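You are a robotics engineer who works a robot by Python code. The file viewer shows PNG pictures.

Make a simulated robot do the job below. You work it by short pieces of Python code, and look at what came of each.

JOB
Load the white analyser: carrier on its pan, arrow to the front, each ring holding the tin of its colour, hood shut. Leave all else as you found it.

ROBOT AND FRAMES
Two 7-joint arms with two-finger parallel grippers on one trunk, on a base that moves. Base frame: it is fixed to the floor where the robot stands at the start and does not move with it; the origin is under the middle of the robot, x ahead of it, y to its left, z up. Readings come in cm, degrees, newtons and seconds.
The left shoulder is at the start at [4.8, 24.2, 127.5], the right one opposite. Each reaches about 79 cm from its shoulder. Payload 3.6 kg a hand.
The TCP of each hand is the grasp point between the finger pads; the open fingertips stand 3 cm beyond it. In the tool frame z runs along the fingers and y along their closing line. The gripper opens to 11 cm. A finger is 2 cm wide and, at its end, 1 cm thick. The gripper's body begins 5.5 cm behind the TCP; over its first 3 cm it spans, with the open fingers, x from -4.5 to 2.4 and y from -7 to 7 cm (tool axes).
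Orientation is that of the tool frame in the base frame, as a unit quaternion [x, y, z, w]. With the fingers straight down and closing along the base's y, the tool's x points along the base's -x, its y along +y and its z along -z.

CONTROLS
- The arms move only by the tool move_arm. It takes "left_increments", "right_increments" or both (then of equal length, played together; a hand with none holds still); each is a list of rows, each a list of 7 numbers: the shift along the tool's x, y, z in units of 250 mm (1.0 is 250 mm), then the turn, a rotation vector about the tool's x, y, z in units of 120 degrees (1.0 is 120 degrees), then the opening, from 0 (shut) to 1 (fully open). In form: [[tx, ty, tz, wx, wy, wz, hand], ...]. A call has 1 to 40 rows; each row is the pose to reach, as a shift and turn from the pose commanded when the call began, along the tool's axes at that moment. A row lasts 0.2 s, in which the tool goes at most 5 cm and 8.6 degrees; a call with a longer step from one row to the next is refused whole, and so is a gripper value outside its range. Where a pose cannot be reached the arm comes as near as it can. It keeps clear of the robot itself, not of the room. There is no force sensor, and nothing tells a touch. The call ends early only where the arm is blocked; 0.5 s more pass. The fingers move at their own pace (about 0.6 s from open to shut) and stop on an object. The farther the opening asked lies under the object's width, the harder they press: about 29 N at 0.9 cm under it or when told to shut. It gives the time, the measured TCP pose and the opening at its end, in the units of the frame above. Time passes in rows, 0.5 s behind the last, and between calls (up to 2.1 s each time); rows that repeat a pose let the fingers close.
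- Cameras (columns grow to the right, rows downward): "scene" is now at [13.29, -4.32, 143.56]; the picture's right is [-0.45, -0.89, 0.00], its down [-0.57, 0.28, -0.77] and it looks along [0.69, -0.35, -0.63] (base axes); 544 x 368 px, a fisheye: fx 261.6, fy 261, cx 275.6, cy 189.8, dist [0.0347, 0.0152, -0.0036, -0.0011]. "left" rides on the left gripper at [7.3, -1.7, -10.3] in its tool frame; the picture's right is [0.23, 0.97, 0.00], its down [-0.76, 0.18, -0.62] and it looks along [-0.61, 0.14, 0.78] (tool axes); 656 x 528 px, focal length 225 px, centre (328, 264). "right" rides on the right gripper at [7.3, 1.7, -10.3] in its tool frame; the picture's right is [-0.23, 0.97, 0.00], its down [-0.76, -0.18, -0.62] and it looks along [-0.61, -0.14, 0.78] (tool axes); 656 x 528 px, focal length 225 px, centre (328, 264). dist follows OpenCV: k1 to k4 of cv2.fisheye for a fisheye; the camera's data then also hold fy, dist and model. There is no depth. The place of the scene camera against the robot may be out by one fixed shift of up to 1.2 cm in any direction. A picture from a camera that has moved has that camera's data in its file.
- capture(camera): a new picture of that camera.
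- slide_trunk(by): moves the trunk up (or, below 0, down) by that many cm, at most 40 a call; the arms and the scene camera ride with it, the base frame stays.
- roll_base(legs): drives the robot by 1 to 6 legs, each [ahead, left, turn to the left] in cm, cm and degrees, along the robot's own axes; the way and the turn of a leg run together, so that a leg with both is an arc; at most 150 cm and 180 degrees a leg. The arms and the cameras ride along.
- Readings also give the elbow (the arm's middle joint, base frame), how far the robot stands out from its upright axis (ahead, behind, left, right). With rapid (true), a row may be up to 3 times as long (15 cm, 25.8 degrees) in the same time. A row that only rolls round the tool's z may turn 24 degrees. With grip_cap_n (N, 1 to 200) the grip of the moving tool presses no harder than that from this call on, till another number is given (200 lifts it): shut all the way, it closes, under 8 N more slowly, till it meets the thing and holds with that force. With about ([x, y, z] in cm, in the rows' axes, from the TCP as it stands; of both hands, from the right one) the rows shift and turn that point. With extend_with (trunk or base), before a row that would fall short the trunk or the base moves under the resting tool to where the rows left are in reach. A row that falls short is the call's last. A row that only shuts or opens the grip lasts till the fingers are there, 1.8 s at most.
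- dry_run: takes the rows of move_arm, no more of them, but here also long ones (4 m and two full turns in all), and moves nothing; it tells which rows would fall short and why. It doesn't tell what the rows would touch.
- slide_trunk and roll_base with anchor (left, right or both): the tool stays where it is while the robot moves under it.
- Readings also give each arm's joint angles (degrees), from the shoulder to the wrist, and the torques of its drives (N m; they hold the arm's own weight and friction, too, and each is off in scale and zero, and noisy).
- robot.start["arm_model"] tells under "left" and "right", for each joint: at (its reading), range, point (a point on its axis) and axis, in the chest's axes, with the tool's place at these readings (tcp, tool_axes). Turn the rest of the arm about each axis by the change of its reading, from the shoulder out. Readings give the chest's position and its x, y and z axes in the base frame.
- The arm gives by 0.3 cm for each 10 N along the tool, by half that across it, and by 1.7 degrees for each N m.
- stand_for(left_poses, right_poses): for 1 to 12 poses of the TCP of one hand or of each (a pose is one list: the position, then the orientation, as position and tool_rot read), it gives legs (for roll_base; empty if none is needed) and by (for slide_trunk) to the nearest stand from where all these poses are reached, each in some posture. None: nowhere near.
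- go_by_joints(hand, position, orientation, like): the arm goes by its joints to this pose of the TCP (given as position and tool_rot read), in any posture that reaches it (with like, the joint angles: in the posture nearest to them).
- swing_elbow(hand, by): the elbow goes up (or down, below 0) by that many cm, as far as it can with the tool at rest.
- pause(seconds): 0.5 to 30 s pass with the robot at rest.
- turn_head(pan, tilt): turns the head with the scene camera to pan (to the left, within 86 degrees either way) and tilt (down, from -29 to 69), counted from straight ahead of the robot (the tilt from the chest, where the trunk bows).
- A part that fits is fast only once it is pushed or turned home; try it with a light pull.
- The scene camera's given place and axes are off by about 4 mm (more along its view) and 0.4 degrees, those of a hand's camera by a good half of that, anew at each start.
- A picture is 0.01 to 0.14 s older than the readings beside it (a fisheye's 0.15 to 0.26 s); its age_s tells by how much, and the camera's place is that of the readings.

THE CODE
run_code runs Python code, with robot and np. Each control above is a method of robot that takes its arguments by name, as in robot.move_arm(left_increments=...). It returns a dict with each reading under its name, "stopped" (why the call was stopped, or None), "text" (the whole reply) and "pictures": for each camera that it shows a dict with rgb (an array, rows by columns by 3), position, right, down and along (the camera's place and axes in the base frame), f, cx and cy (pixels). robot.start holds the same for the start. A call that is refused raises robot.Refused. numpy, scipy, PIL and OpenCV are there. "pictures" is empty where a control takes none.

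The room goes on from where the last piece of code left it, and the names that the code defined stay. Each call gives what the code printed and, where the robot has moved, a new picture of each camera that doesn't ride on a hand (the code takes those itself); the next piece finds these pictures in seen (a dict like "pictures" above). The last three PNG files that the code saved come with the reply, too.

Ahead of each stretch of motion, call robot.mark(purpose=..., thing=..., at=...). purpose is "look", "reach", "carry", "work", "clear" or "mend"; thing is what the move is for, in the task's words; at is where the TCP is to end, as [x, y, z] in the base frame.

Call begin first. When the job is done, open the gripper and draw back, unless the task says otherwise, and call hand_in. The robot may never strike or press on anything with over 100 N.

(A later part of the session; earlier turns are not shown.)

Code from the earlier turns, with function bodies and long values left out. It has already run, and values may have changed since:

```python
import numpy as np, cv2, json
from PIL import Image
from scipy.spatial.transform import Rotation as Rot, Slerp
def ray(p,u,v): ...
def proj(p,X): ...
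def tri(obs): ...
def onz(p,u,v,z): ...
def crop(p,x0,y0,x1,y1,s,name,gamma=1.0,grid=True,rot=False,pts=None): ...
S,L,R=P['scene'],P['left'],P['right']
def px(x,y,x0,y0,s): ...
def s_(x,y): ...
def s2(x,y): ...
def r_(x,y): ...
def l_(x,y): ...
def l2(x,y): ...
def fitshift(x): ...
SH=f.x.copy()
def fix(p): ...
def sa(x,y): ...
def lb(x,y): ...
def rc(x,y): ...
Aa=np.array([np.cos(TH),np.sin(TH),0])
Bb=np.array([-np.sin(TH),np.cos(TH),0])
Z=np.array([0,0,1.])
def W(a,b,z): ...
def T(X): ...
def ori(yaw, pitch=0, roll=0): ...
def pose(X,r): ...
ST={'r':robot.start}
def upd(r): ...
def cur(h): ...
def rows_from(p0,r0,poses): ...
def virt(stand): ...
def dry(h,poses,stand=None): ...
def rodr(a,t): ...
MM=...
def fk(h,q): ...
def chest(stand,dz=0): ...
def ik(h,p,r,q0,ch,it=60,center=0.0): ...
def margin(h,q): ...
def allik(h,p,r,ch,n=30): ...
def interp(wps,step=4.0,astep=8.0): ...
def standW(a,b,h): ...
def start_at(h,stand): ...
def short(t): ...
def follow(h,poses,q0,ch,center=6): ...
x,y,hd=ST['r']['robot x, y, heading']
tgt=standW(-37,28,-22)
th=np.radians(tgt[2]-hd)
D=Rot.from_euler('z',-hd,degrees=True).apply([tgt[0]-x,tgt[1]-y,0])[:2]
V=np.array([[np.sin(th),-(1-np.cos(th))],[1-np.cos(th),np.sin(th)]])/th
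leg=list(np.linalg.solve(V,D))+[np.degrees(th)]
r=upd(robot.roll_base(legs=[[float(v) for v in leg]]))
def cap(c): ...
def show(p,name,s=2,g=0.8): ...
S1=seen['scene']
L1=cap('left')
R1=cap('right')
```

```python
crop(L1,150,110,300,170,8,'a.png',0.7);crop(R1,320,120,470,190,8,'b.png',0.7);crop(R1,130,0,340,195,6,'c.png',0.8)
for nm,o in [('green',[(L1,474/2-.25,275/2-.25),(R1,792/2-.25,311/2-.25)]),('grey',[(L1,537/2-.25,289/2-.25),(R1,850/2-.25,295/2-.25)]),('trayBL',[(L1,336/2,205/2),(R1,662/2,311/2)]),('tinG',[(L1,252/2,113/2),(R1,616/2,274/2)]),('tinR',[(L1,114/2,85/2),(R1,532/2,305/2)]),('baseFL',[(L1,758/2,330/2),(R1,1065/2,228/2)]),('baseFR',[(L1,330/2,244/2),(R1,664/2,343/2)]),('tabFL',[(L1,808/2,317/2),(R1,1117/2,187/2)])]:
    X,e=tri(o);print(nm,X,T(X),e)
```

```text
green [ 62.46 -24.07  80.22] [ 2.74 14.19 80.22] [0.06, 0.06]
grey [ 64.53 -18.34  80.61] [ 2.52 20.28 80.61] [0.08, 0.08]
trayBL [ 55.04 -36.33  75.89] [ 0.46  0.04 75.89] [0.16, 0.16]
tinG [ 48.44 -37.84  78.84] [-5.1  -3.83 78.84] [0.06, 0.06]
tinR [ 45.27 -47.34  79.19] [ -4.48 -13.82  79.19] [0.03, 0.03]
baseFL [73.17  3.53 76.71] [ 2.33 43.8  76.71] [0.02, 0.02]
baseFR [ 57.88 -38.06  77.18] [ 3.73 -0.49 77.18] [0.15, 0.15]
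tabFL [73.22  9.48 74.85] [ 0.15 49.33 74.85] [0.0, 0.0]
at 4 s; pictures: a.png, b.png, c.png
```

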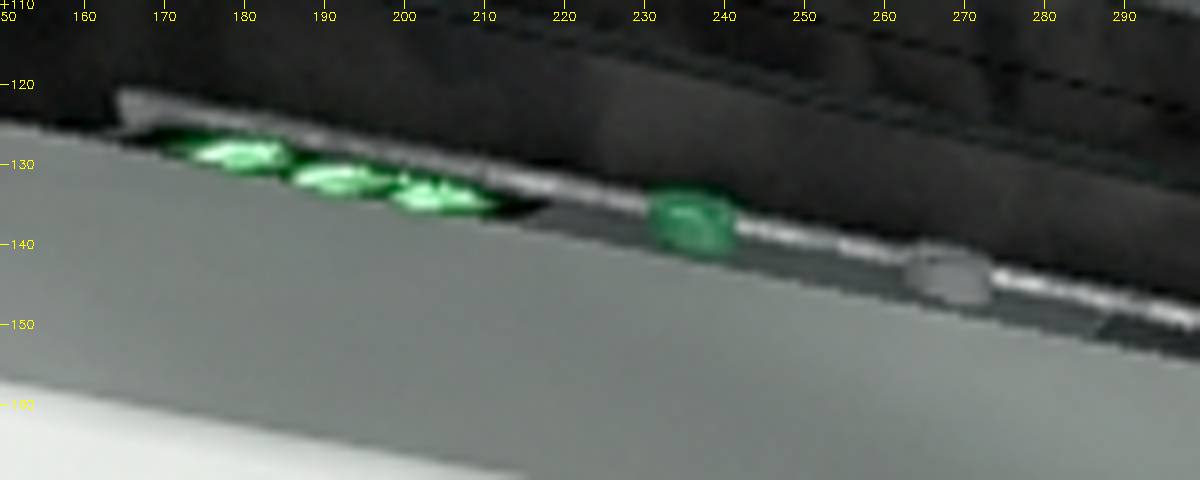

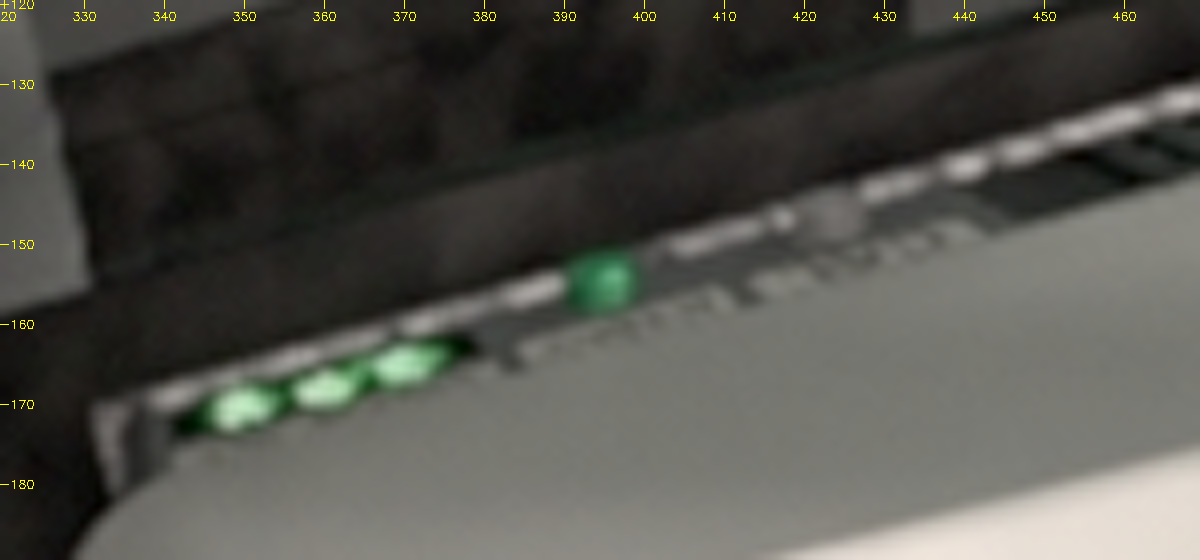

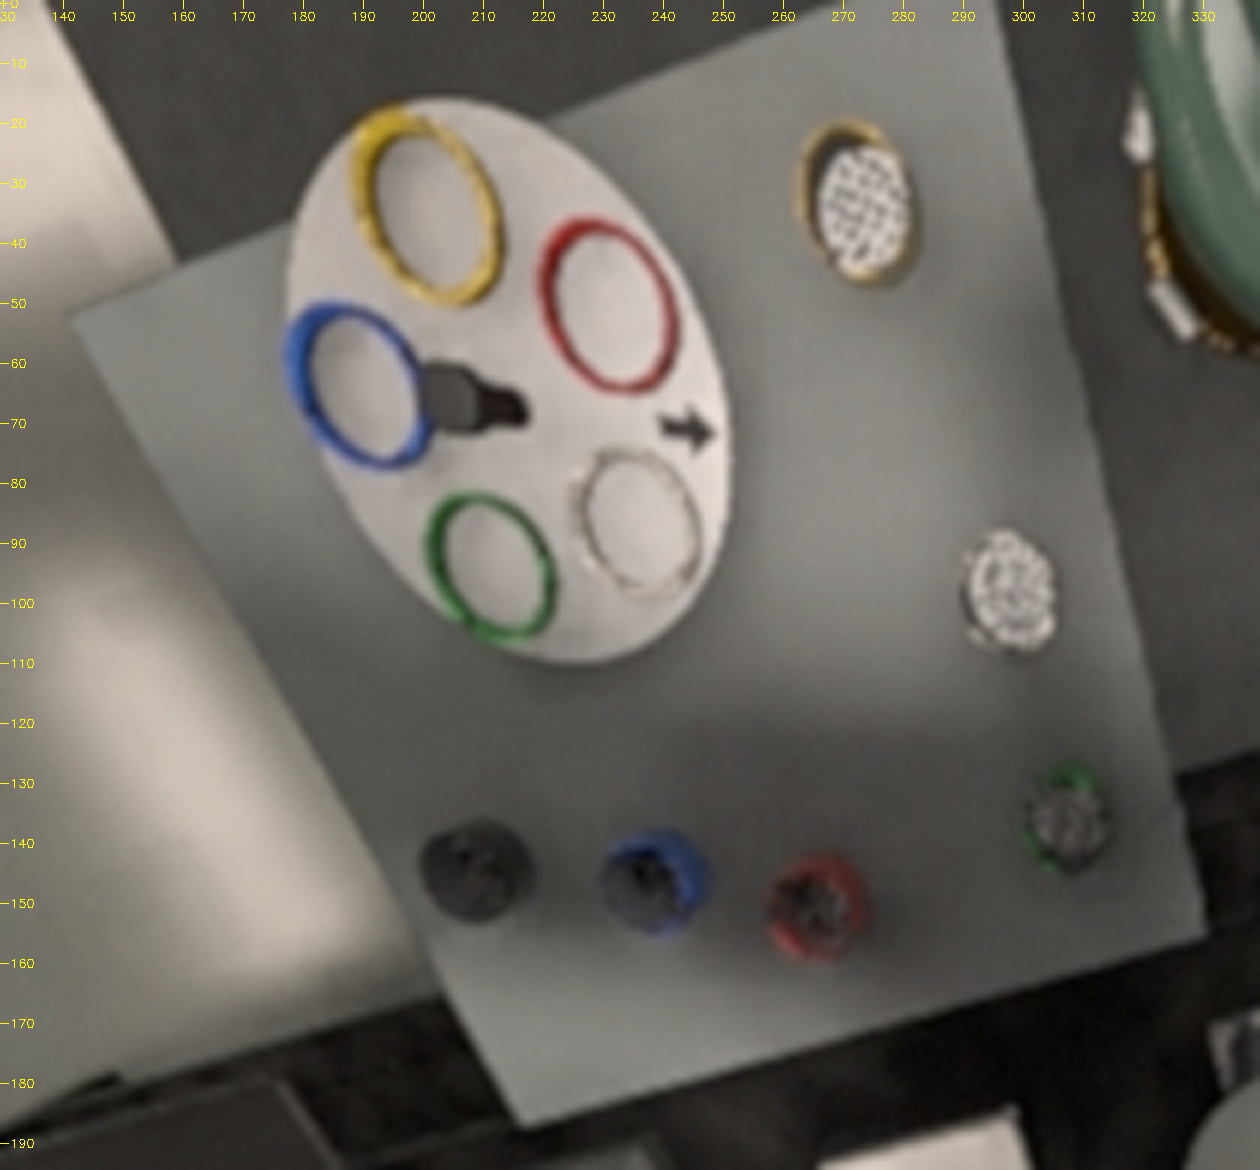

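```python
from scipy.interpolate import PchipInterpolator
from scipy.spatial.transform import RotationSpline
def smooth(wps,vmax=4.0,wmax=7.5,ramp_in=2.0,ramp_out=3.0,n=None):
    Pp=np.array([w[0] for w in wps],float);Rs=Rot.concatenate([w[1] for w in wps]);G=np.array([w[2] for w in wps],float)
    seg=[max(np.linalg.norm(Pp[i+1]-Pp[i])/vmax,np.degrees((Rs[i].inv()*Rs[i+1]).magnitude())/wmax,1e-3) for i in range(len(wps)-1)]
    s=np.r_[0,np.cumsum(seg)]
    Pt=np.array([T(p) for p in Pp])
    fp=PchipInterpolator(s,Pt);fg=PchipInterpolator(s,G);sl=Slerp(s,Rs)
    u=np.linspace(0,s[-1],400);pp=fp(u);rr=sl(u)
    ds=np.maximum(np.linalg.norm(np.diff(pp,axis=0),axis=1)/vmax,np.degrees((rr[:-1].inv()*rr[1:]).magnitude())/wmax)+1e-9
    c=np.r_[0,np.cumsum(ds)];Ltot=c[-1]
    N=n or max(2,int(np.ceil(Ltot+(ramp_in+ramp_out)/2)))
    t=np.linspace(0,N,2001);v=np.minimum(1,np.minimum((t+1e-6)/max(ramp_in,1e-6),(N-t+1e-6)/max(ramp_out,1e-6)))
    cum=np.r_[0,np.cumsum((v[1:]+v[:-1])/2)];cum=cum/cum[-1]*Ltot
    uu=np.clip(np.interp(np.interp(np.arange(1,N+1),t,cum),c,u),0,s[-1]);uu[-1]=s[-1]
    return [(W(*fp(x)),sl(x),float(np.clip(fg(x),0,1))) for x in uu]
GR={'left':1.0,'right':1.0}
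CMD={}
def base_pose(h):
    return CMD[h] if h in CMD else cur(h)
def plan(h,wps,**k):
    p0,r0=base_pose(h);return smooth([(p0,r0,GR[h])]+wps,**k)
def dryp(h,path):
    p0,r0=base_pose(h);return short(robot.dry_run(**{h+'_increments':rows_from(p0,r0,path)})['text'])
def run(paths,**kw):
    args={}
    n=max(len(p) for p in paths.values())
    for h,path in paths.items():
        path=path+[path[-1]]*(n-len(path))
        p0,r0=base_pose(h);args[h+'_increments']=rows_from(p0,r0,path)
    r=upd(robot.move_arm(**args,**kw))
    for h,path in paths.items():
        p,rr=cur(h);pt,rt,g=path[-1];GR[h]=g
        e=T(p)-T(pt);ea=np.degrees((rt*rr.inv()).as_rotvec())
        print(h,'at',T(p),'err',e,'ang',ea,'w',r[h+'_width'],'q',r[h+'_joint angles'],'tq',r[h+'_joint torques'])
        if r['stopped'] is None and np.linalg.norm(e)<1.5: CMD[h]=(pt,rt)
        else: CMD.pop(h,None)
    print('stopped:',r['stopped'],'t',r['time_s'],'chest',r['chest position'])
    ex=[l for l in r['text'].split('\n') if not any(l.startswith(k) for k in('time_s','left_','right_','trunk','robot x','stands','chest','head'))]
    print(ex)
    return r
BTN=W(1.9,20.2,80.5)
rb=ori(-10,57);zz=rb.apply([0,0,1])
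tipc=BTN+Bb*(-0.3)+Z*(-0.6)
pre=tipc-zz*3-Aa*5.0
path=plan('left',[(W(-7,33,108),ori(-4,0),.6),(W(-7.5,26,92),ori(-10,18),.1),(pre,rb,0)])
print(len(path),T(pre),dryp('left',path+[(pre+Aa*5,rb,0)]))
for p,r,g in path:
    cs=np.array([T(p+r.apply([x,y,z])) for x in(-4.5,) for y in(-7,7) for z in(-5.5,-8.5)])
    print(T(p),round(g,2),cs[:,0].max().round(1),cs[cs[:,0].argmax(),2].round(1))
```

```text
16 [-5.58 20.34 81.53] left hand would fall short: row 6, 7, 8, 9, 10, 11, 12, 13, 14, 15, 16, 17 (row 6: the arm would meet the robot's body; short by 3.0 cm and 3.0 degrees; another posture of the arm reaches the last pose; )
[ -2.21  31.57 118.64] 0.97 2.4 127.1
[ -3.7   32.25 116.31] 0.89 1.0 124.8
[ -5.53  32.79 113.03] 0.77 -0.7 121.5
[ -6.8   32.99 109.46] 0.65 -1.9 118.0
[ -7.13  32.72 105.7 ] 0.52 -2.3 111.4
[ -7.28  31.5  102.11] 0.39 -2.7 108.0
[-7.39 29.81 98.71] 0.28 -3.0 104.9
[-7.47 27.92 95.41] 0.18 -3.4 101.8
[-7.5  26.05 92.1 ] 0.1 -3.7 98.7
[-7.43 24.82 89.64] 0.07 -4.5 96.5
[-7.2  23.67 87.38] 0.04 -5.1 94.4
[-6.86 22.6  85.33] 0.02 -5.6 92.4
[-6.41 21.62 83.56] 0.01 -6.0 90.6
[-5.97 20.88 82.33] 0.0 -6.3 89.3
[-5.68 20.47 81.72] 0.0 -6.5 88.5
[-5.58 20.34 81.53] 0.0 -6.5 88.3
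at 4 s; pictures: scene
```

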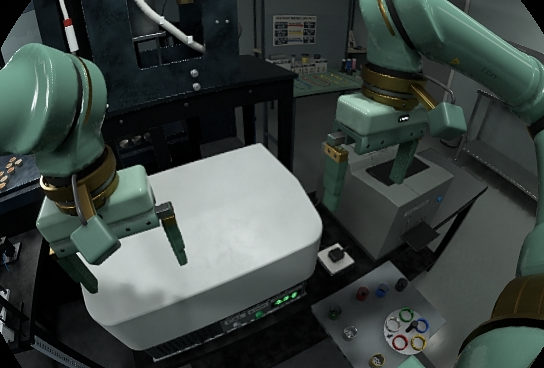

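```python
for yaw,pit in [(-10,57),(-20,57)]:
  rb=ori(yaw,pit);zz=rb.apply([0,0,1]);pre=tipc-zz*3-Aa*4.5
  for b1,b2,p2 in [(33,28,10),(36,31,15),(38,33,15),(36,30,5),(40,36,25)]:
    path=plan('left',[(W(-6.5,b1,108),ori(-4,0),.6),(W(-7,b2,92),ori(yaw,p2),.1),(pre,rb,0)])
    print(yaw,pit,b1,b2,p2,len(path),dryp('left',path+[(pre+Aa*5,rb,0)])[-150:])
```

```text
-10 57 33 28 10 17 every row is in reach
-10 57 36 31 15 16  12, 13, 14, 15, 16 (row 11: the arm would meet the robot's body; short by 2.8 cm and 7.0 degrees; another posture of the arm reaches the last pose; )
-10 57 38 33 15 16  12, 13, 14, 15, 16 (row 12: the arm would meet the robot's body; short by 2.9 cm and 7.0 degrees; another posture of the arm reaches the last pose; )
-10 57 36 30 5 18 every row is in reach
-10 57 40 36 25 16  12, 13, 14, 15, 16 (row 11: the arm would meet the robot's body; short by 1.8 cm and 3.0 degrees; another posture of the arm reaches the last pose; )
-20 57 33 28 10 17 every row is in reach
-20 57 36 31 15 16 every row is in reach
-20 57 38 33 15 16 every row is in reach
-20 57 36 30 5 18 every row is in reach
-20 57 40 36 25 16 every row is in reach
at 4 s; pictures: scene
```

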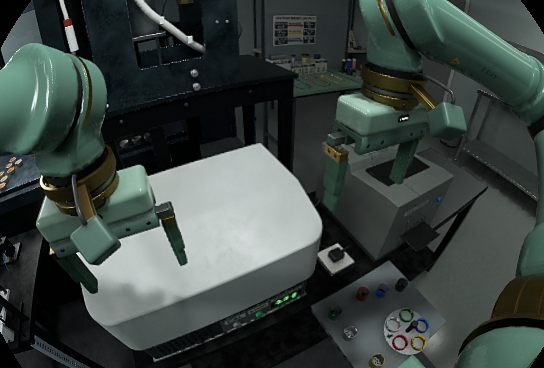

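```python
def line3(obsA,obsB):
    # obsA: (cam,[(u,v),(u,v)]) defines plane; obsB: (cam, pts) rays
    c,pp=obsA;o,d1=ray(c,*pp[0]);_,d2=ray(c,*pp[1]);n=np.cross(d1,d2)
    out=[]
    for uv in obsB[1]:
        oo,d=ray(obsB[0],*uv);out.append(T(oo+d*((o-oo)@n)/(d@n)))
    return np.array(out)
print('hood bottom edge',line3((R,[px(235,288,290,225,8),px(1232,377,290,225,8)]),(L1,[(270/2,243/2),(500/2,289/2),(760/2,343/2)])))
print('hood top edge',line3((L,[px(185,310,0,200,5),px(470,403,0,200,5)]),(L1,[(130/2,281/2),(500/2,351/2),(780/2,407/2)])))
rb=ori(-20,57);zz=rb.apply([0,0,1]);tipc=BTN+Bb*(-0.4)+Z*(-0.6);pre=tipc-zz*3-Aa*4.5
path=plan('left',[(W(-7,34,108),ori(-3,0),.6),(W(-7.5,29,92),ori(-12,10),.1),(pre,rb,0)])
print(len(path),T(pre),dryp('left',path+[(pre+Aa*5,rb,0)]))
for p,r,g in path:
    cs=np.array([T(p+r.apply([x,y,z])) for x in(-4.5,) for y in(-7,7) for z in(-5.5,-8.5)])
    print(T(p),round(g,2),cs[:,0].max().round(1),cs[cs[:,0].argmax(),2].round(1))
```

```text
hood bottom edge [[ 1.91  1.88 89.12]
 [ 1.34 18.96 88.94]
 [ 0.82 41.2  88.39]]
hood top edge [[  1.35   4.47 103.8 ]
 [  0.93  22.74 103.38]
 [  0.8   39.73 102.83]]
17 [-4.96 20.66 81.53] every row is in reach
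[ -2.2   31.63 118.67] 0.97 2.4 127.2
[ -3.69  32.57 116.4 ] 0.89 1.0 124.9
[ -5.5   33.47 113.17] 0.78 -0.8 121.7
[ -6.77  33.95 109.61] 0.65 -2.0 118.1
[ -7.12  33.84 105.82] 0.53 -2.2 111.4
[ -7.28  33.03 102.09] 0.4 -2.4 107.8
[-7.39 31.85 98.46] 0.27 -2.5 104.3
[-7.47 30.41 94.93] 0.16 -2.6 101.0
[-7.5  28.82 91.66] 0.1 -2.7 97.9
[-7.41 27.62 89.44] 0.07 -3.3 96.0
[-7.2  26.4  87.35] 0.05 -3.7 94.2
[-6.87 25.16 85.46] 0.03 -4.1 92.4
[-6.43 23.9  83.85] 0.02 -4.4 90.9
[-5.9  22.62 82.59] 0.01 -4.5 89.6
[-5.4  21.54 81.87] 0.0 -4.6 88.8
[-5.08 20.88 81.6 ] 0.0 -4.6 88.4
[-4.96 20.66 81.53] 0.0 -4.6 88.3
at 4 s; pictures: scene
```

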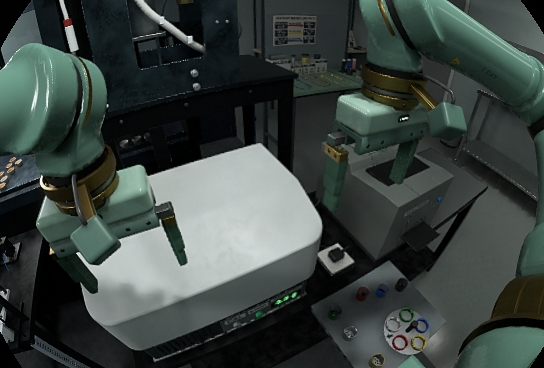

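```python
ok=False
for yaw,pit in [(-15,62),(-18,62),(-20,62),(-22,63)]:
    rb=ori(yaw,pit);zz=rb.apply([0,0,1]);tipc=BTN+Bb*(-0.4)+Z*(-0.6);pre=tipc-zz*3-Aa*4.2
    path=plan('left',[(W(-7,34,108),ori(-3,0),.6),(W(-7.5,29,92),ori(-12,10),.1),(pre,rb,0)])
    t=dryp('left',path+[(pre+Aa*4.5,rb,0)]);print(yaw,pit,t)
    if t.startswith('every'): ok=True;break
if ok:
    robot.mark(purpose='reach',thing='hood button of the white analyser',at=[float(v) for v in pre])
    run({'left':path})
    L2=cap('left');R2=cap('right');show(L2,'a.png');crop(R2,320,60,560,200,5,'b.png',0.7)
```

```text
-15 62 left hand would fall short: row 12, 13, 14, 15, 16, 17 (row 12: the arm would meet the robot's body; short by 2.1 cm and 7.0 degrees; another posture of the arm reaches the last pose; )
-18 62 every row is in reach
left at [ -7.41  32.87 102.36] err [-2.59 12.25 21.05] ang [-32.92 -48.84 -10.9 ] w 4.01 q [99.7, 19.7, -107.5, 130.9, 106.6, -90.2, 133.5] tq [12.56, 0.4, 6.03, 0.3, -0.29, 0.22, -0.11]
stopped: None t 5.9 chest [34.14, 2.28, 127.48]
["left hand out of reach, approached as far as the arm can: row 6 (row 6: the arm would meet the robot's body; short by 1.2 cm and 1.0 degrees)", "left joints allow a turn about the tool's z of: [330.0, 0.0]"]
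at 6 s; pictures: scene, a.png, b.png
```

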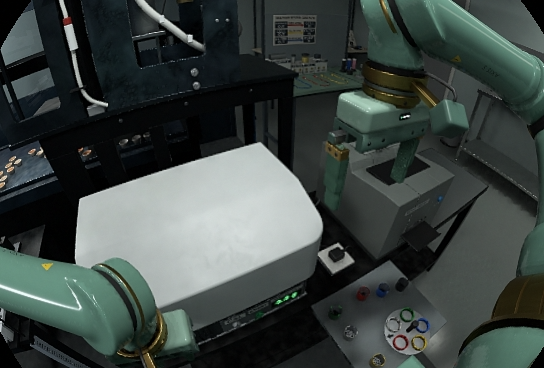

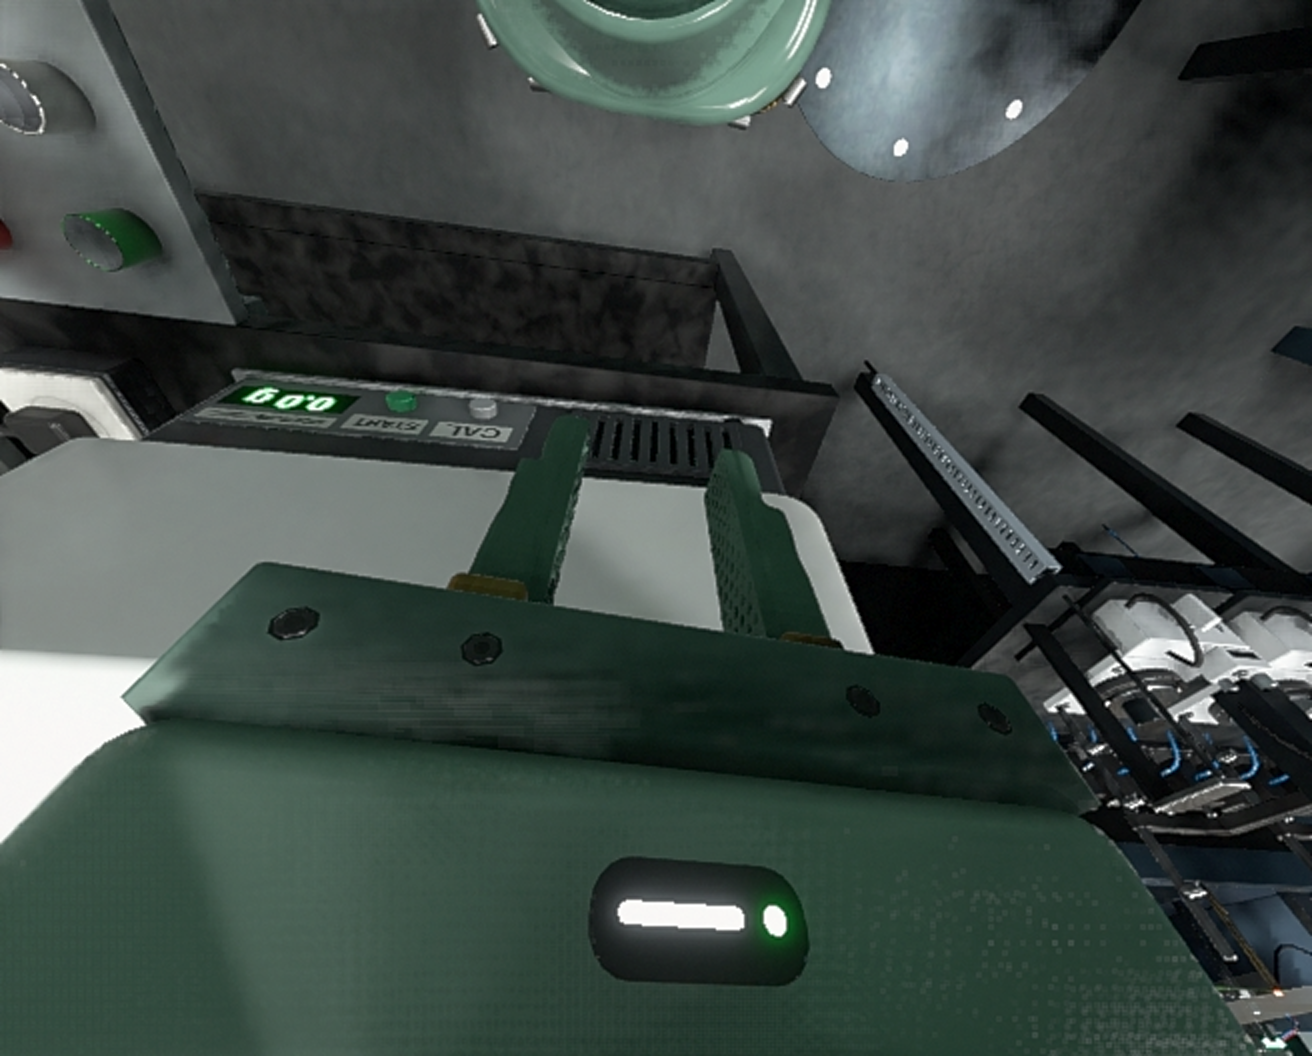

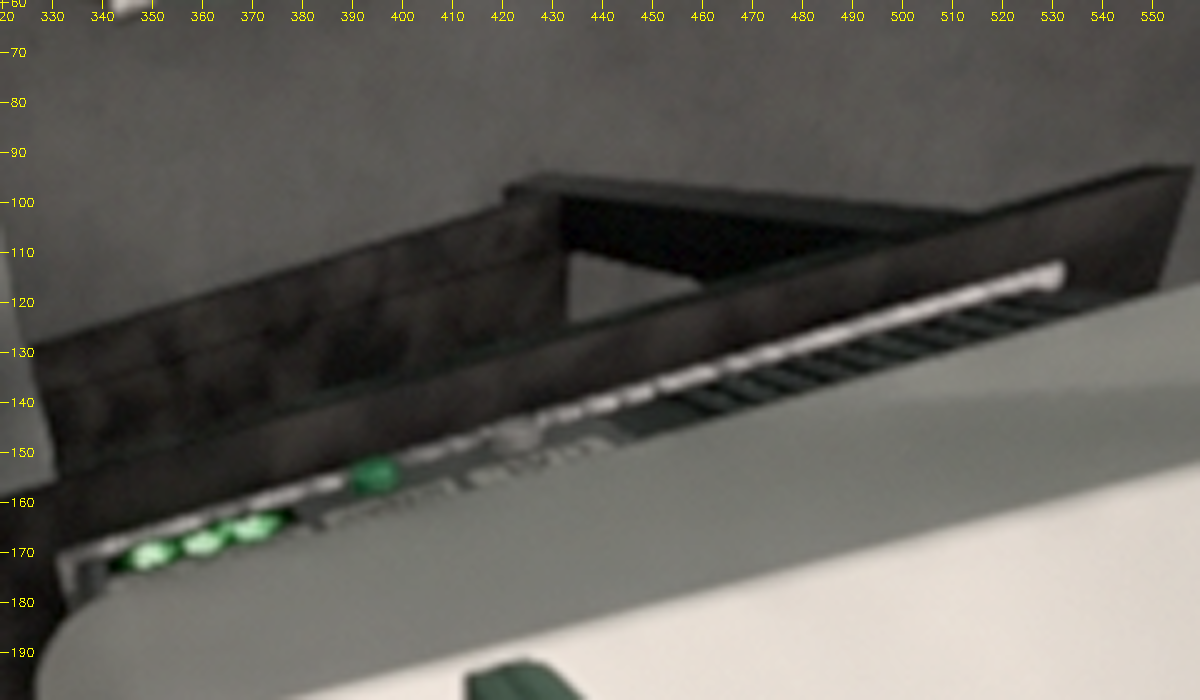

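```python
S2=seen['scene']
crop(L2,60,170,290,250,6,'a.png',0.7,rot=True,grid=False)
im=S2['rgb'][130:345,60:340].astype(float);im=np.clip((im-150)/80,0,1)*255
Image.fromarray(cv2.resize(im.astype(np.uint8),None,fx=4.5,fy=4.5,interpolation=cv2.INTER_CUBIC)).save('b.png')
crop(S2,50,120,350,350,4,'c.png',0.55)
```

```text
at 6 s; pictures: a.png, b.png, c.png
```

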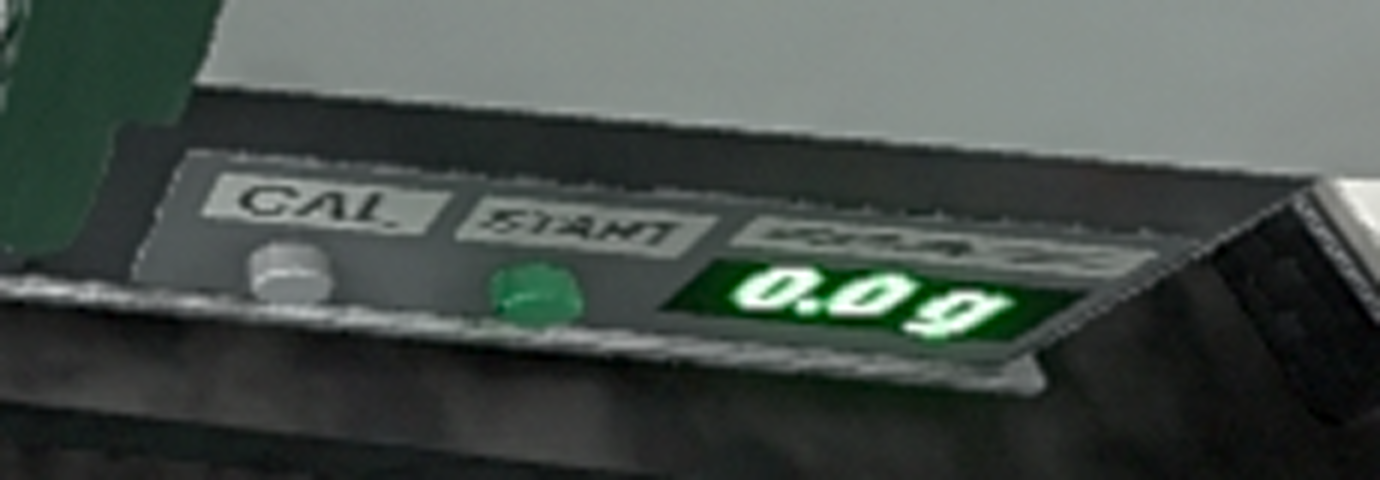

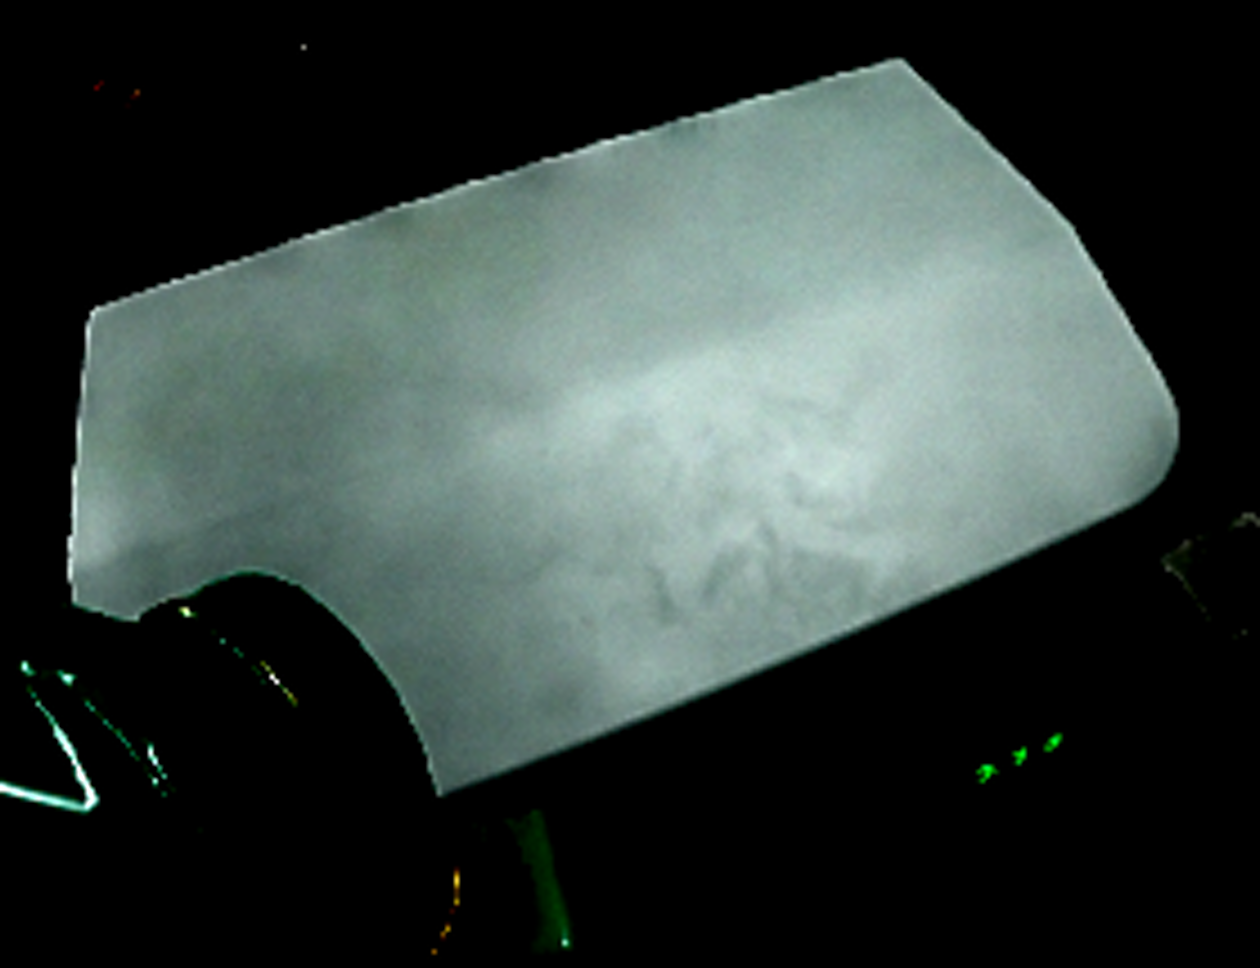

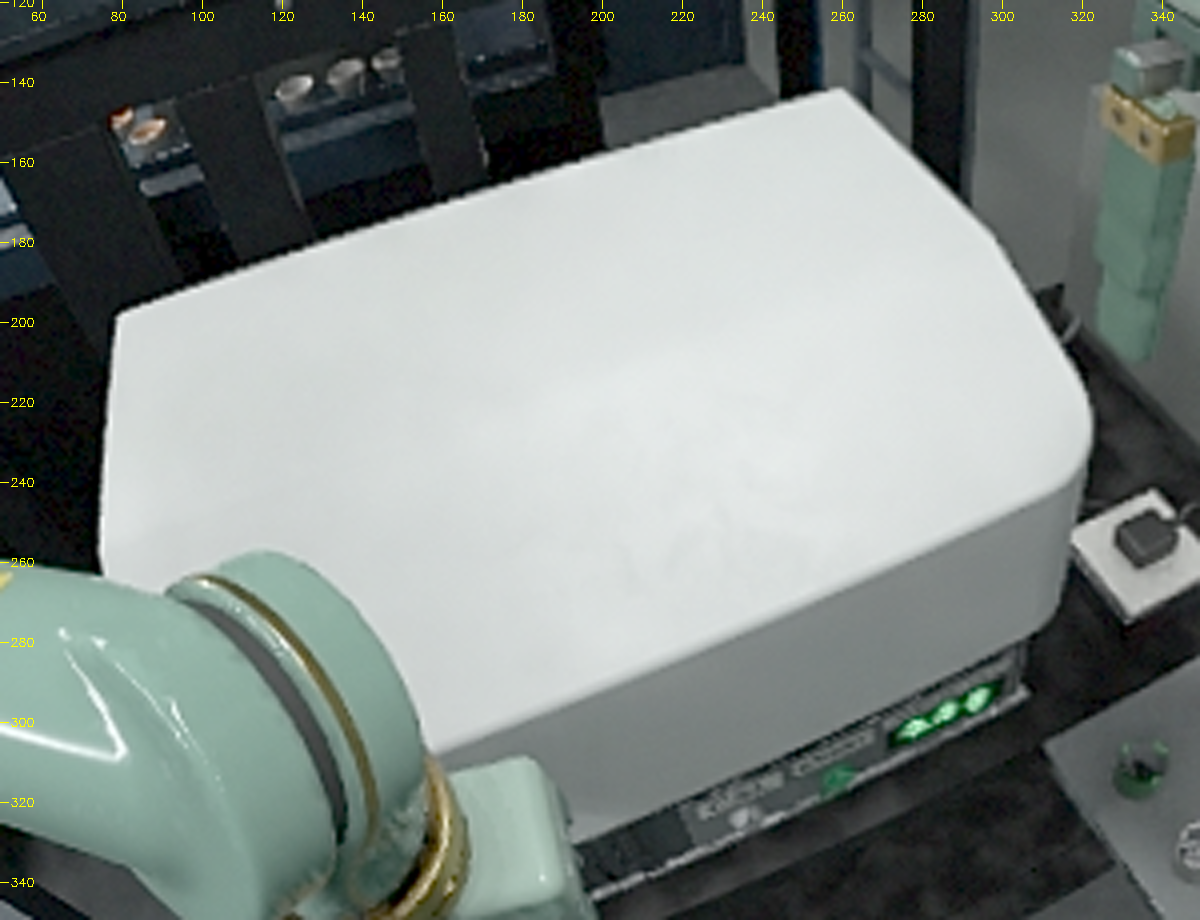

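```python
def fix(p):
    q=dict(p);q['position']=np.array(p['position'])+Rot.from_euler('z',-22.8,degrees=True).apply(SH);return q
S1f,S2f=fix(S1),fix(S2)
def sc(x,y): return (S2f,*px(x,y,50,120,4))
for nm,o in [('backR',[sa(1010,88),sc(843,88)]),('backL',[sa(180,150),sc(118,317)]),('creaseR',[sa(1085,240),sc(990,233),(L1,20,261)]),('creaseL',[sa(90,310),sc(100,555)]),('creaseL2',[sa(90,310),sc(100,555),(R1,1252/2,631/2)]),('baseFR',[sc(1030,697),(L2,233/2,371/2)]),('green',[sc(837,781),(L2,401/2,399/2)])]:
    X,e=tri(o);print(nm,T(X),e)
print('hood bottom edge',line3((L2,[(110/2,439/2),(510/2,472/2)]),(L1,[(270/2,243/2),(500/2,289/2),(760/2,343/2)])))
print('hood bottom edge',line3((L2,[(110/2,439/2),(510/2,472/2)]),(R,[px(235,288,290,225,8),px(1232,377,290,225,8)])))
crop(L2,20,170,200,250,7,'a.png',0.6);crop(L2,280,180,440,300,8,'b.png',0.6)
def l2r(x,y): return (L2,290-x/6-.5,250-y/6-.5)
for nm,o in [('panelTL',[l2r(190,150),rc(863,302),l2(760,473)]),('panelTR',[l2r(1170,238),rc(213,240),l2(120,195)]),('CALface',[l2r(292,282),rc(748,200)]),('disp_g',[l2r(960,312),r_(735,782),l2(280,180)])]:
    X,e=tri(o);print(nm,T(X),e)
```

```text
backR [ 31.23  -1.21 109.17] [0.11, 0.11]
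backL [ 27.62  44.41 110.08] [0.06, 0.06]
creaseR [ 14.87  -2.36 108.13] [0.1, 0.29, 0.39]
creaseL [ 10.1   43.57 109.98] [0.11, 0.11]
creaseL2 [ 24.63  48.65 104.17] [2.32, 5.93, 8.08]
baseFR [ 3.25 -0.58 77.34] [0.31, 0.31]
green [ 2.26 14.08 80.41] [0.24, 0.24]
hood bottom edge [[ 1.49  2.94 90.68]
 [ 0.93 19.38 90.57]
 [ 0.42 40.72 90.1 ]]
hood bottom edge [[15.    2.5  72.13]
 [14.9  49.59 69.69]]
panelTL [ 3.12 23.67 84.35] [0.06, 0.25, 0.19]
panelTR [ 4.11  0.62 84.17] [0.18, 0.26, 0.37]
CALface [ 2.3  20.04 79.87] [0.15, 0.15]
disp_g [ 3.41  3.45 80.55] [0.16, 0.37, 0.23]
at 6 s; pictures: a.png, b.png
```

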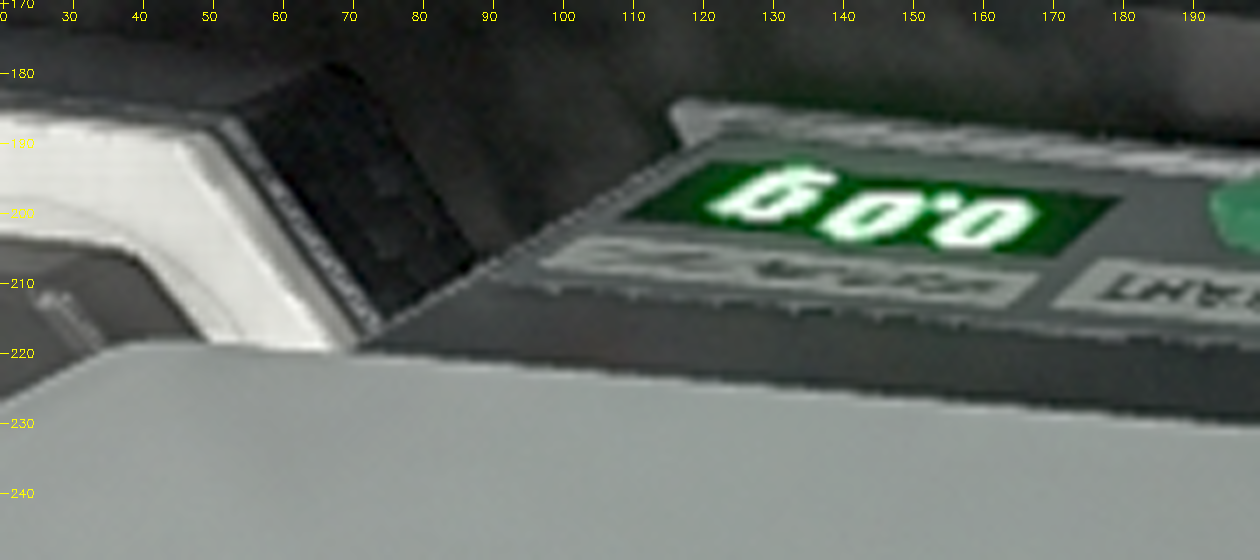

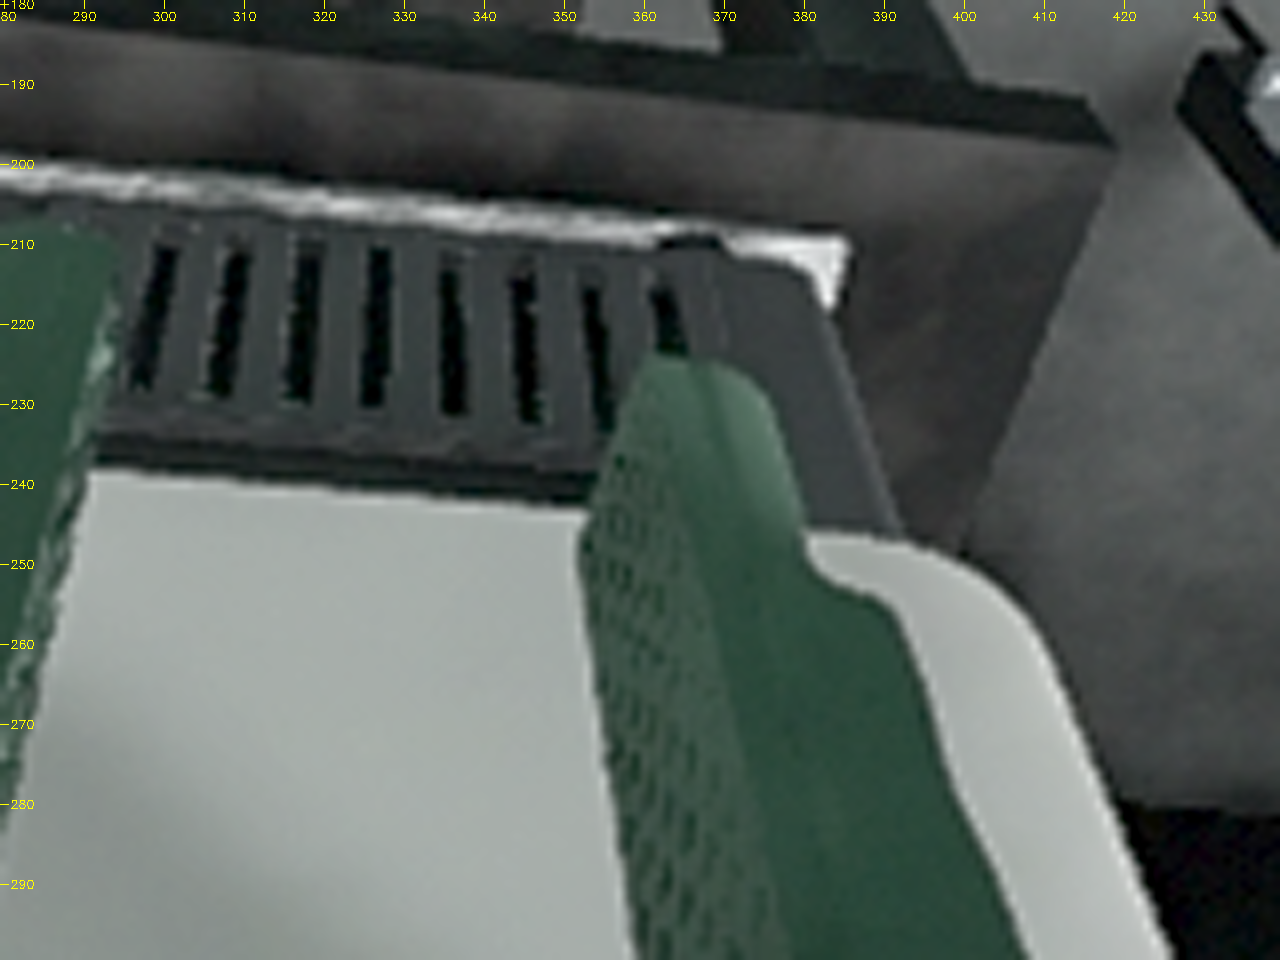

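```python
print(ST['r']['left_elbow'],T(ST['r']['left_elbow']),T(ST['r']['chest position']))
for z in (104,105,106):
    print(z,'L1 left',T(onz(L1,850/2,470/2,z)),T(onz(L1,820/2,580/2,z+2)),'L1 right',T(onz(L1,6/2,340/2,z)),T(onz(L1,40/2,522/2,z+3)),'R1 right',T(onz(R1,657/2,480/2,z)),T(onz(R1,683/2,588/2,z+1.5)))
print('L2 hood lower left',[T(onz(L2,*px(x,y,280,180,8),90.3)) for x,y in [(100,470),(560,510),(900,540),(1000,580),(1045,640)]])
print('L2 base lower left',[T(onz(L2,*px(x,y,280,180,8),77)) for x,y in [(100,185),(850,238),(835,305),(810,272)]])
print('L2 base lower right',[T(onz(L2,*px(x,y,20,170,7),77)) for x,y in [(670,105),(690,145),(1250,150)]])
print('L2 hood lower right',[T(onz(L2,*px(x,y,20,170,7),90.5)) for x,y in [(100,355),(150,343),(360,352),(1250,425)]])
print('R1 hood lower right',[T(onz(R1,x/2,y/2,90.5)) for x,y in [(655,395),(662,374),(690,357),(900,296),(1150,226)]])
print('R hood lower right',[T(onz(R,*px(x,y,290,225,8),90.5)) for x,y in [(95,380),(130,315),(235,288),(1232,377)]])
def ona(p,u,v,a):
    o,d=ray(p,u,v);return T(o+d*((a-T(o)[0])/(d@Aa)))
print('base left vertical edge',[ona(L2,*px(x,y,280,180,8),2.8) for x,y in [(812,275),(905,535)]],'right',[ona(L2,*px(x,y,20,170,7),4.1) for x,y in [(690,145),(360,350)]])
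print('dark band',[ona(L2,*px(x,y,280,180,8),3) for x,y in [(300,450),(300,485)]])
```

```text
[76.1, 19.44, 128.83] [ -0.91  59.64 128.83] [-33.39  28.01 127.48]
104 L1 left [  3.47  45.49 104.  ] [ 11.64  46.62 106.  ] L1 right [  5.99  -3.29 104.  ] [ 16.73  -4.59 107.  ] R1 right [  5.93  -2.   104.  ] [ 16.88  -2.22 105.5 ]
105 L1 left [  2.99  44.86 105.  ] [ 10.77  45.9  107.  ] L1 right [  5.41  -2.01 105.  ] [ 15.59  -3.08 108.  ] R1 right [  5.32  -1.85 105.  ] [ 15.85  -2.05 106.5 ]
106 L1 left [  2.5   44.24 106.  ] [  9.9   45.17 108.  ] L1 right [  4.82  -0.72 106.  ] [ 14.46  -1.57 109.  ] R1 right [  4.7   -1.71 106.  ] [ 14.82  -1.89 107.5 ]
L2 hood lower left [array([ 0.61, 29.36, 90.3 ]), array([ 0.37, 36.28, 90.3 ]), array([ 0.2, 41.5, 90.3]), array([ 0.73, 43.27, 90.3 ]), array([ 1.8 , 44.41, 90.3 ])]
L2 base lower left [array([ 2.89, 27.59, 77.  ]), array([ 1.92, 43.62, 77.  ]), array([ 3.54, 43.77, 77.  ]), array([ 2.83, 43.  , 77.  ])]
L2 base lower right [array([ 3.62, -1.05, 77.  ]), array([ 4.6 , -1.06, 77.  ]), array([ 2.91, 12.17, 77.  ])]
L2 hood lower right [array([ 2.08,  0.16, 90.5 ]), array([ 1.72,  1.15, 90.5 ]), array([ 1.42,  4.48, 90.5 ]), array([ 0.85, 18.54, 90.5 ])]
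R1 hood lower right [array([ 4.45, -1.81, 90.5 ]), array([ 2.55, -0.64, 90.5 ]), array([ 1.6 ,  2.33, 90.5 ]), array([ 0.8 , 21.32, 90.5 ]), array([ 0.2 , 40.56, 90.5 ])]
R hood lower right [array([ 5.23, -2.66, 90.5 ]), array([ 2.42, -1.8 , 90.5 ]), array([ 0.87,  1.27, 90.5 ]), array([-0.46, 33.06, 90.5 ])]
base left vertical edge [array([ 2.8 , 43.01, 77.18]), array([ 2.8 , 43.21, 86.46])] right [array([ 4.1 , -0.24, 77.88]), array([ 4.1 ,  0.05, 86.96])]
dark band [array([ 3.  , 32.33, 85.72]), array([ 3.  , 32.39, 86.77])]
at 6 s; pictures: none, as the robot has not moved
```

```python
def afront(b): return 1.5-0.031*b
def hookpose(th,b,yaw,depth=2.0,drop=0.0,Rh=29.0,zh=90.4,k=0.45,lipz=90.4):
    # lip rotated about the hinge; finger top surface at lip
    t=np.radians(th);v=np.array([-Rh,lipz-zh]);c,s=np.cos(t),np.sin(t)
    lip=W(afront(b)+Rh+v[0]*c+v[1]*s,b,zh-v[0]*s+v[1]*c)
    pit=90+k*th
    r=ori(0,pit)
    r=Rot.from_rotvec(-r.apply([1,0,0])*np.radians(yaw))*r
    zz=r.apply([0,0,1]);xx=r.apply([1,0,0])
    tip=lip+zz*depth+xx*(1.0+drop)
    return tip-zz*3,r
qL=ST['r']['left_joint angles']
def chest_now():
    r=ST['r'];return np.array(r['chest position']),np.array(r['chest axes']).T
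for b,yaw in [(36,-10),(36,-20),(38,-25),(34,-30)]:
    p_pre,r_h=hookpose(0,b,yaw,depth=-2.0,drop=1.2);p_in,_=hookpose(0,b,yaw,drop=1.2)
    path=plan('left',[(W(-7,b+3,93),ori(yaw*.7,25),.1),(p_pre,r_h,0)])
    arc=[(*hookpose(th,b,yaw),0) for th in range(0,81,8)]
    full=path+[(p_in,r_h,0)]+arc
    f=follow('left',full,qL,chest_now())
    print(b,yaw,len(path),len(full),dryp('left',full),'|',round(max(x[1] for x in f),2),f[len(path)][0].round(0),f[-1][0].round(0))
```

```text
36 -10 15 27 every row is in reach | 0.0 [ 12.  30. -77. 101. -61. -78. 130.] [ 44.  20. -55.  89. -78. -52. 126.]
36 -20 15 27 every row is in reach | 0.0 [ 14.  35. -79. 103. -68. -67. 132.] [ 46.  26. -56.  90. -85. -42. 132.]
38 -25 15 27 every row is in reach | 0.0 [ 14.  41. -77. 104. -75. -61. 137.] [ 47.  31. -57.  91. -92. -38. 140.]
34 -30 15 27 every row is in reach | 0.0 [ 17.  37. -80. 102. -75. -57. 135.] [ 51.  28. -60.  88. -95. -36. 141.]
at 6 s; pictures: scene
```

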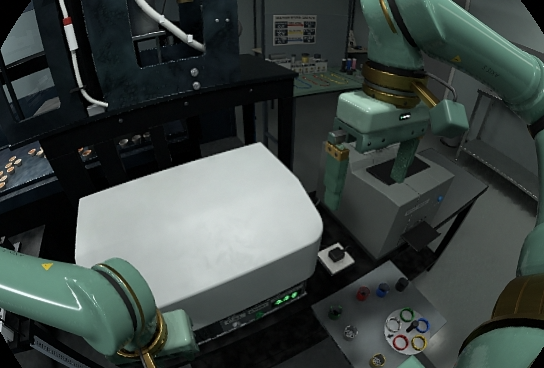

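```python
HB,HY=36,-12
p_pre,r_h=hookpose(0,HB,HY,depth=-2.0,drop=1.2)
path=plan('left',[(W(-7.3,HB+2,94),ori(HY*.7,25),.1),(p_pre,r_h,0)])
def maxa(p,r,g):
    cs=[T(p+r.apply([x,y,z])) for x in(-4.5,) for y in(-7,7) for z in(-5.5,-8.5)]+[T(p+r.apply([x,y*(1+g*5.5),3])) for x in(-1,1) for y in(-1,1)]
    return max(c[0]-afront(c[1]) for c in cs)
print([round(maxa(*x),1) for x in path],T(p_pre))
t=dryp('left',path);print(t)
if t.startswith('every') and max(maxa(*x) for x in path)<-1.2:
    robot.mark(purpose='reach',thing='hood of the white analyser',at=[float(v) for v in p_pre])
    run({'left':path})
    L3=cap('left');R3=cap('right');show(L3,'a.png',g=0.7);show(R3,'b.png',g=0.7)
```

```text
[np.float64(-2.9), np.float64(-3.3), np.float64(-3.9), np.float64(-4.5), np.float64(-4.9), np.float64(-4.6), np.float64(-4.2), np.float64(-3.8), np.float64(-3.4), np.float64(-3.0), np.float64(-2.6), np.float64(-2.2), np.float64(-1.9), np.float64(-1.8), np.float64(-1.7)] [-4.51 37.04 88.2 ]
left hand would fall short: row 7, 8, 9, 10, 11, 12, 13, 14, 15 (row 7: the arm would meet the robot's body; short by 0.8 cm and 6.0 degrees; another posture of the arm reaches the last pose; )
at 6 s; pictures: scene
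```

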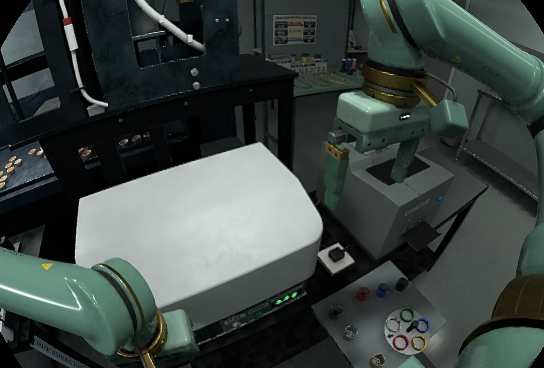

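```python
best=[]
for HB,HY in [(37,-15),(37,-22),(38,-25)]:
  for mb,mz,mp in [(2,90,20),(4,91,25),(5,88,30)]:
    p_pre,r_h=hookpose(0,HB,HY,depth=-2.0,drop=1.2)
    path=plan('left',[(W(-6.6,HB+mb,mz),ori(HY*.8,mp),.1),(p_pre,r_h,0)])
    arc=[(*hookpose(th,HB,HY),0) for th in range(0,81,8)]
    res=[]
    for sh in (0,1.2,2.4):
        pp=[(p-Aa*sh*min(1,i/5),r,g) for i,(p,r,g) in enumerate(path+arc)]
        res.append(dryp('left',pp)[:40])
    print(HB,HY,mb,mz,mp,len(path),round(max(maxa(*x) for x in path),1),res)
```

```text
37 -15 2 90 20 16 -1.6 ['every row is in reach', 'every row is in reach', 'every row is in reach']
37 -15 4 91 25 16 -1.6 ['every row is in reach', 'every row is in reach', 'every row is in reach']
37 -15 5 88 30 16 -1.6 ['every row is in reach', 'every row is in reach', 'every row is in reach']
37 -22 2 90 20 16 -1.4 ['every row is in reach', 'every row is in reach', 'every row is in reach']
37 -22 4 91 25 16 -1.4 ['every row is in reach', 'every row is in reach', 'every row is in reach']
37 -22 5 88 30 16 -1.4 ['every row is in reach', 'every row is in reach', 'every row is in reach']
38 -25 2 90 20 16 -1.3 ['every row is in reach', 'every row is in reach', 'every row is in reach']
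38 -25 4 91 25 16 -1.3 ['every row is in reach', 'every row is in reach', 'every row is in reach']
38 -25 5 88 30 16 -1.3 ['every row is in reach', 'every row is in reach', 'every row is in reach']
at 6 s; pictures: scene
```

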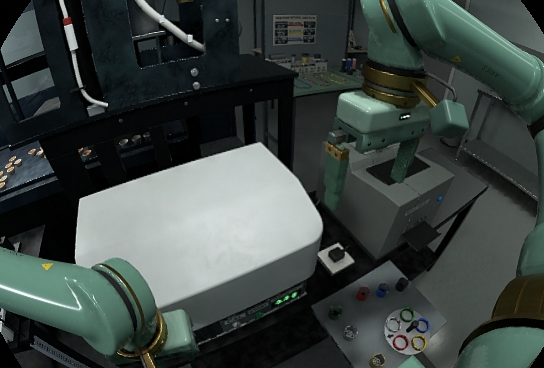

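```python
HB,HY=37,-15
p_pre,r_h=hookpose(0,HB,HY,depth=-2.0,drop=1.2)
path=plan('left',[(W(-6.6,HB+2,90),ori(HY*.8,20),.1),(p_pre,r_h,0)])
robot.mark(purpose='reach',thing='hood of the white analyser',at=[float(v) for v in p_pre])
run({'left':path})
L3=cap('left');R3=cap('right');show(L3,'a.png',g=0.7);show(R3,'b.png',g=0.7)
```

```text
left at [-4.1  38.55 88.15] err [ 0.38  0.26 -0.05] ang [ 0.26 -0.   -0.34] w 0.01 q [38.4, 33.0, -117.8, 104.6, -35.1, -110.8, 153.7] tq [5.56, 0.77, 2.21, 3.98, -1.01, -0.58, -0.13]
stopped: None t 9.9 chest [34.06, 2.3, 127.72]
["left joints allow a turn about the tool's z of: [360.0, -30.0]"]
at 10 s; pictures: scene, a.png, b.png
```

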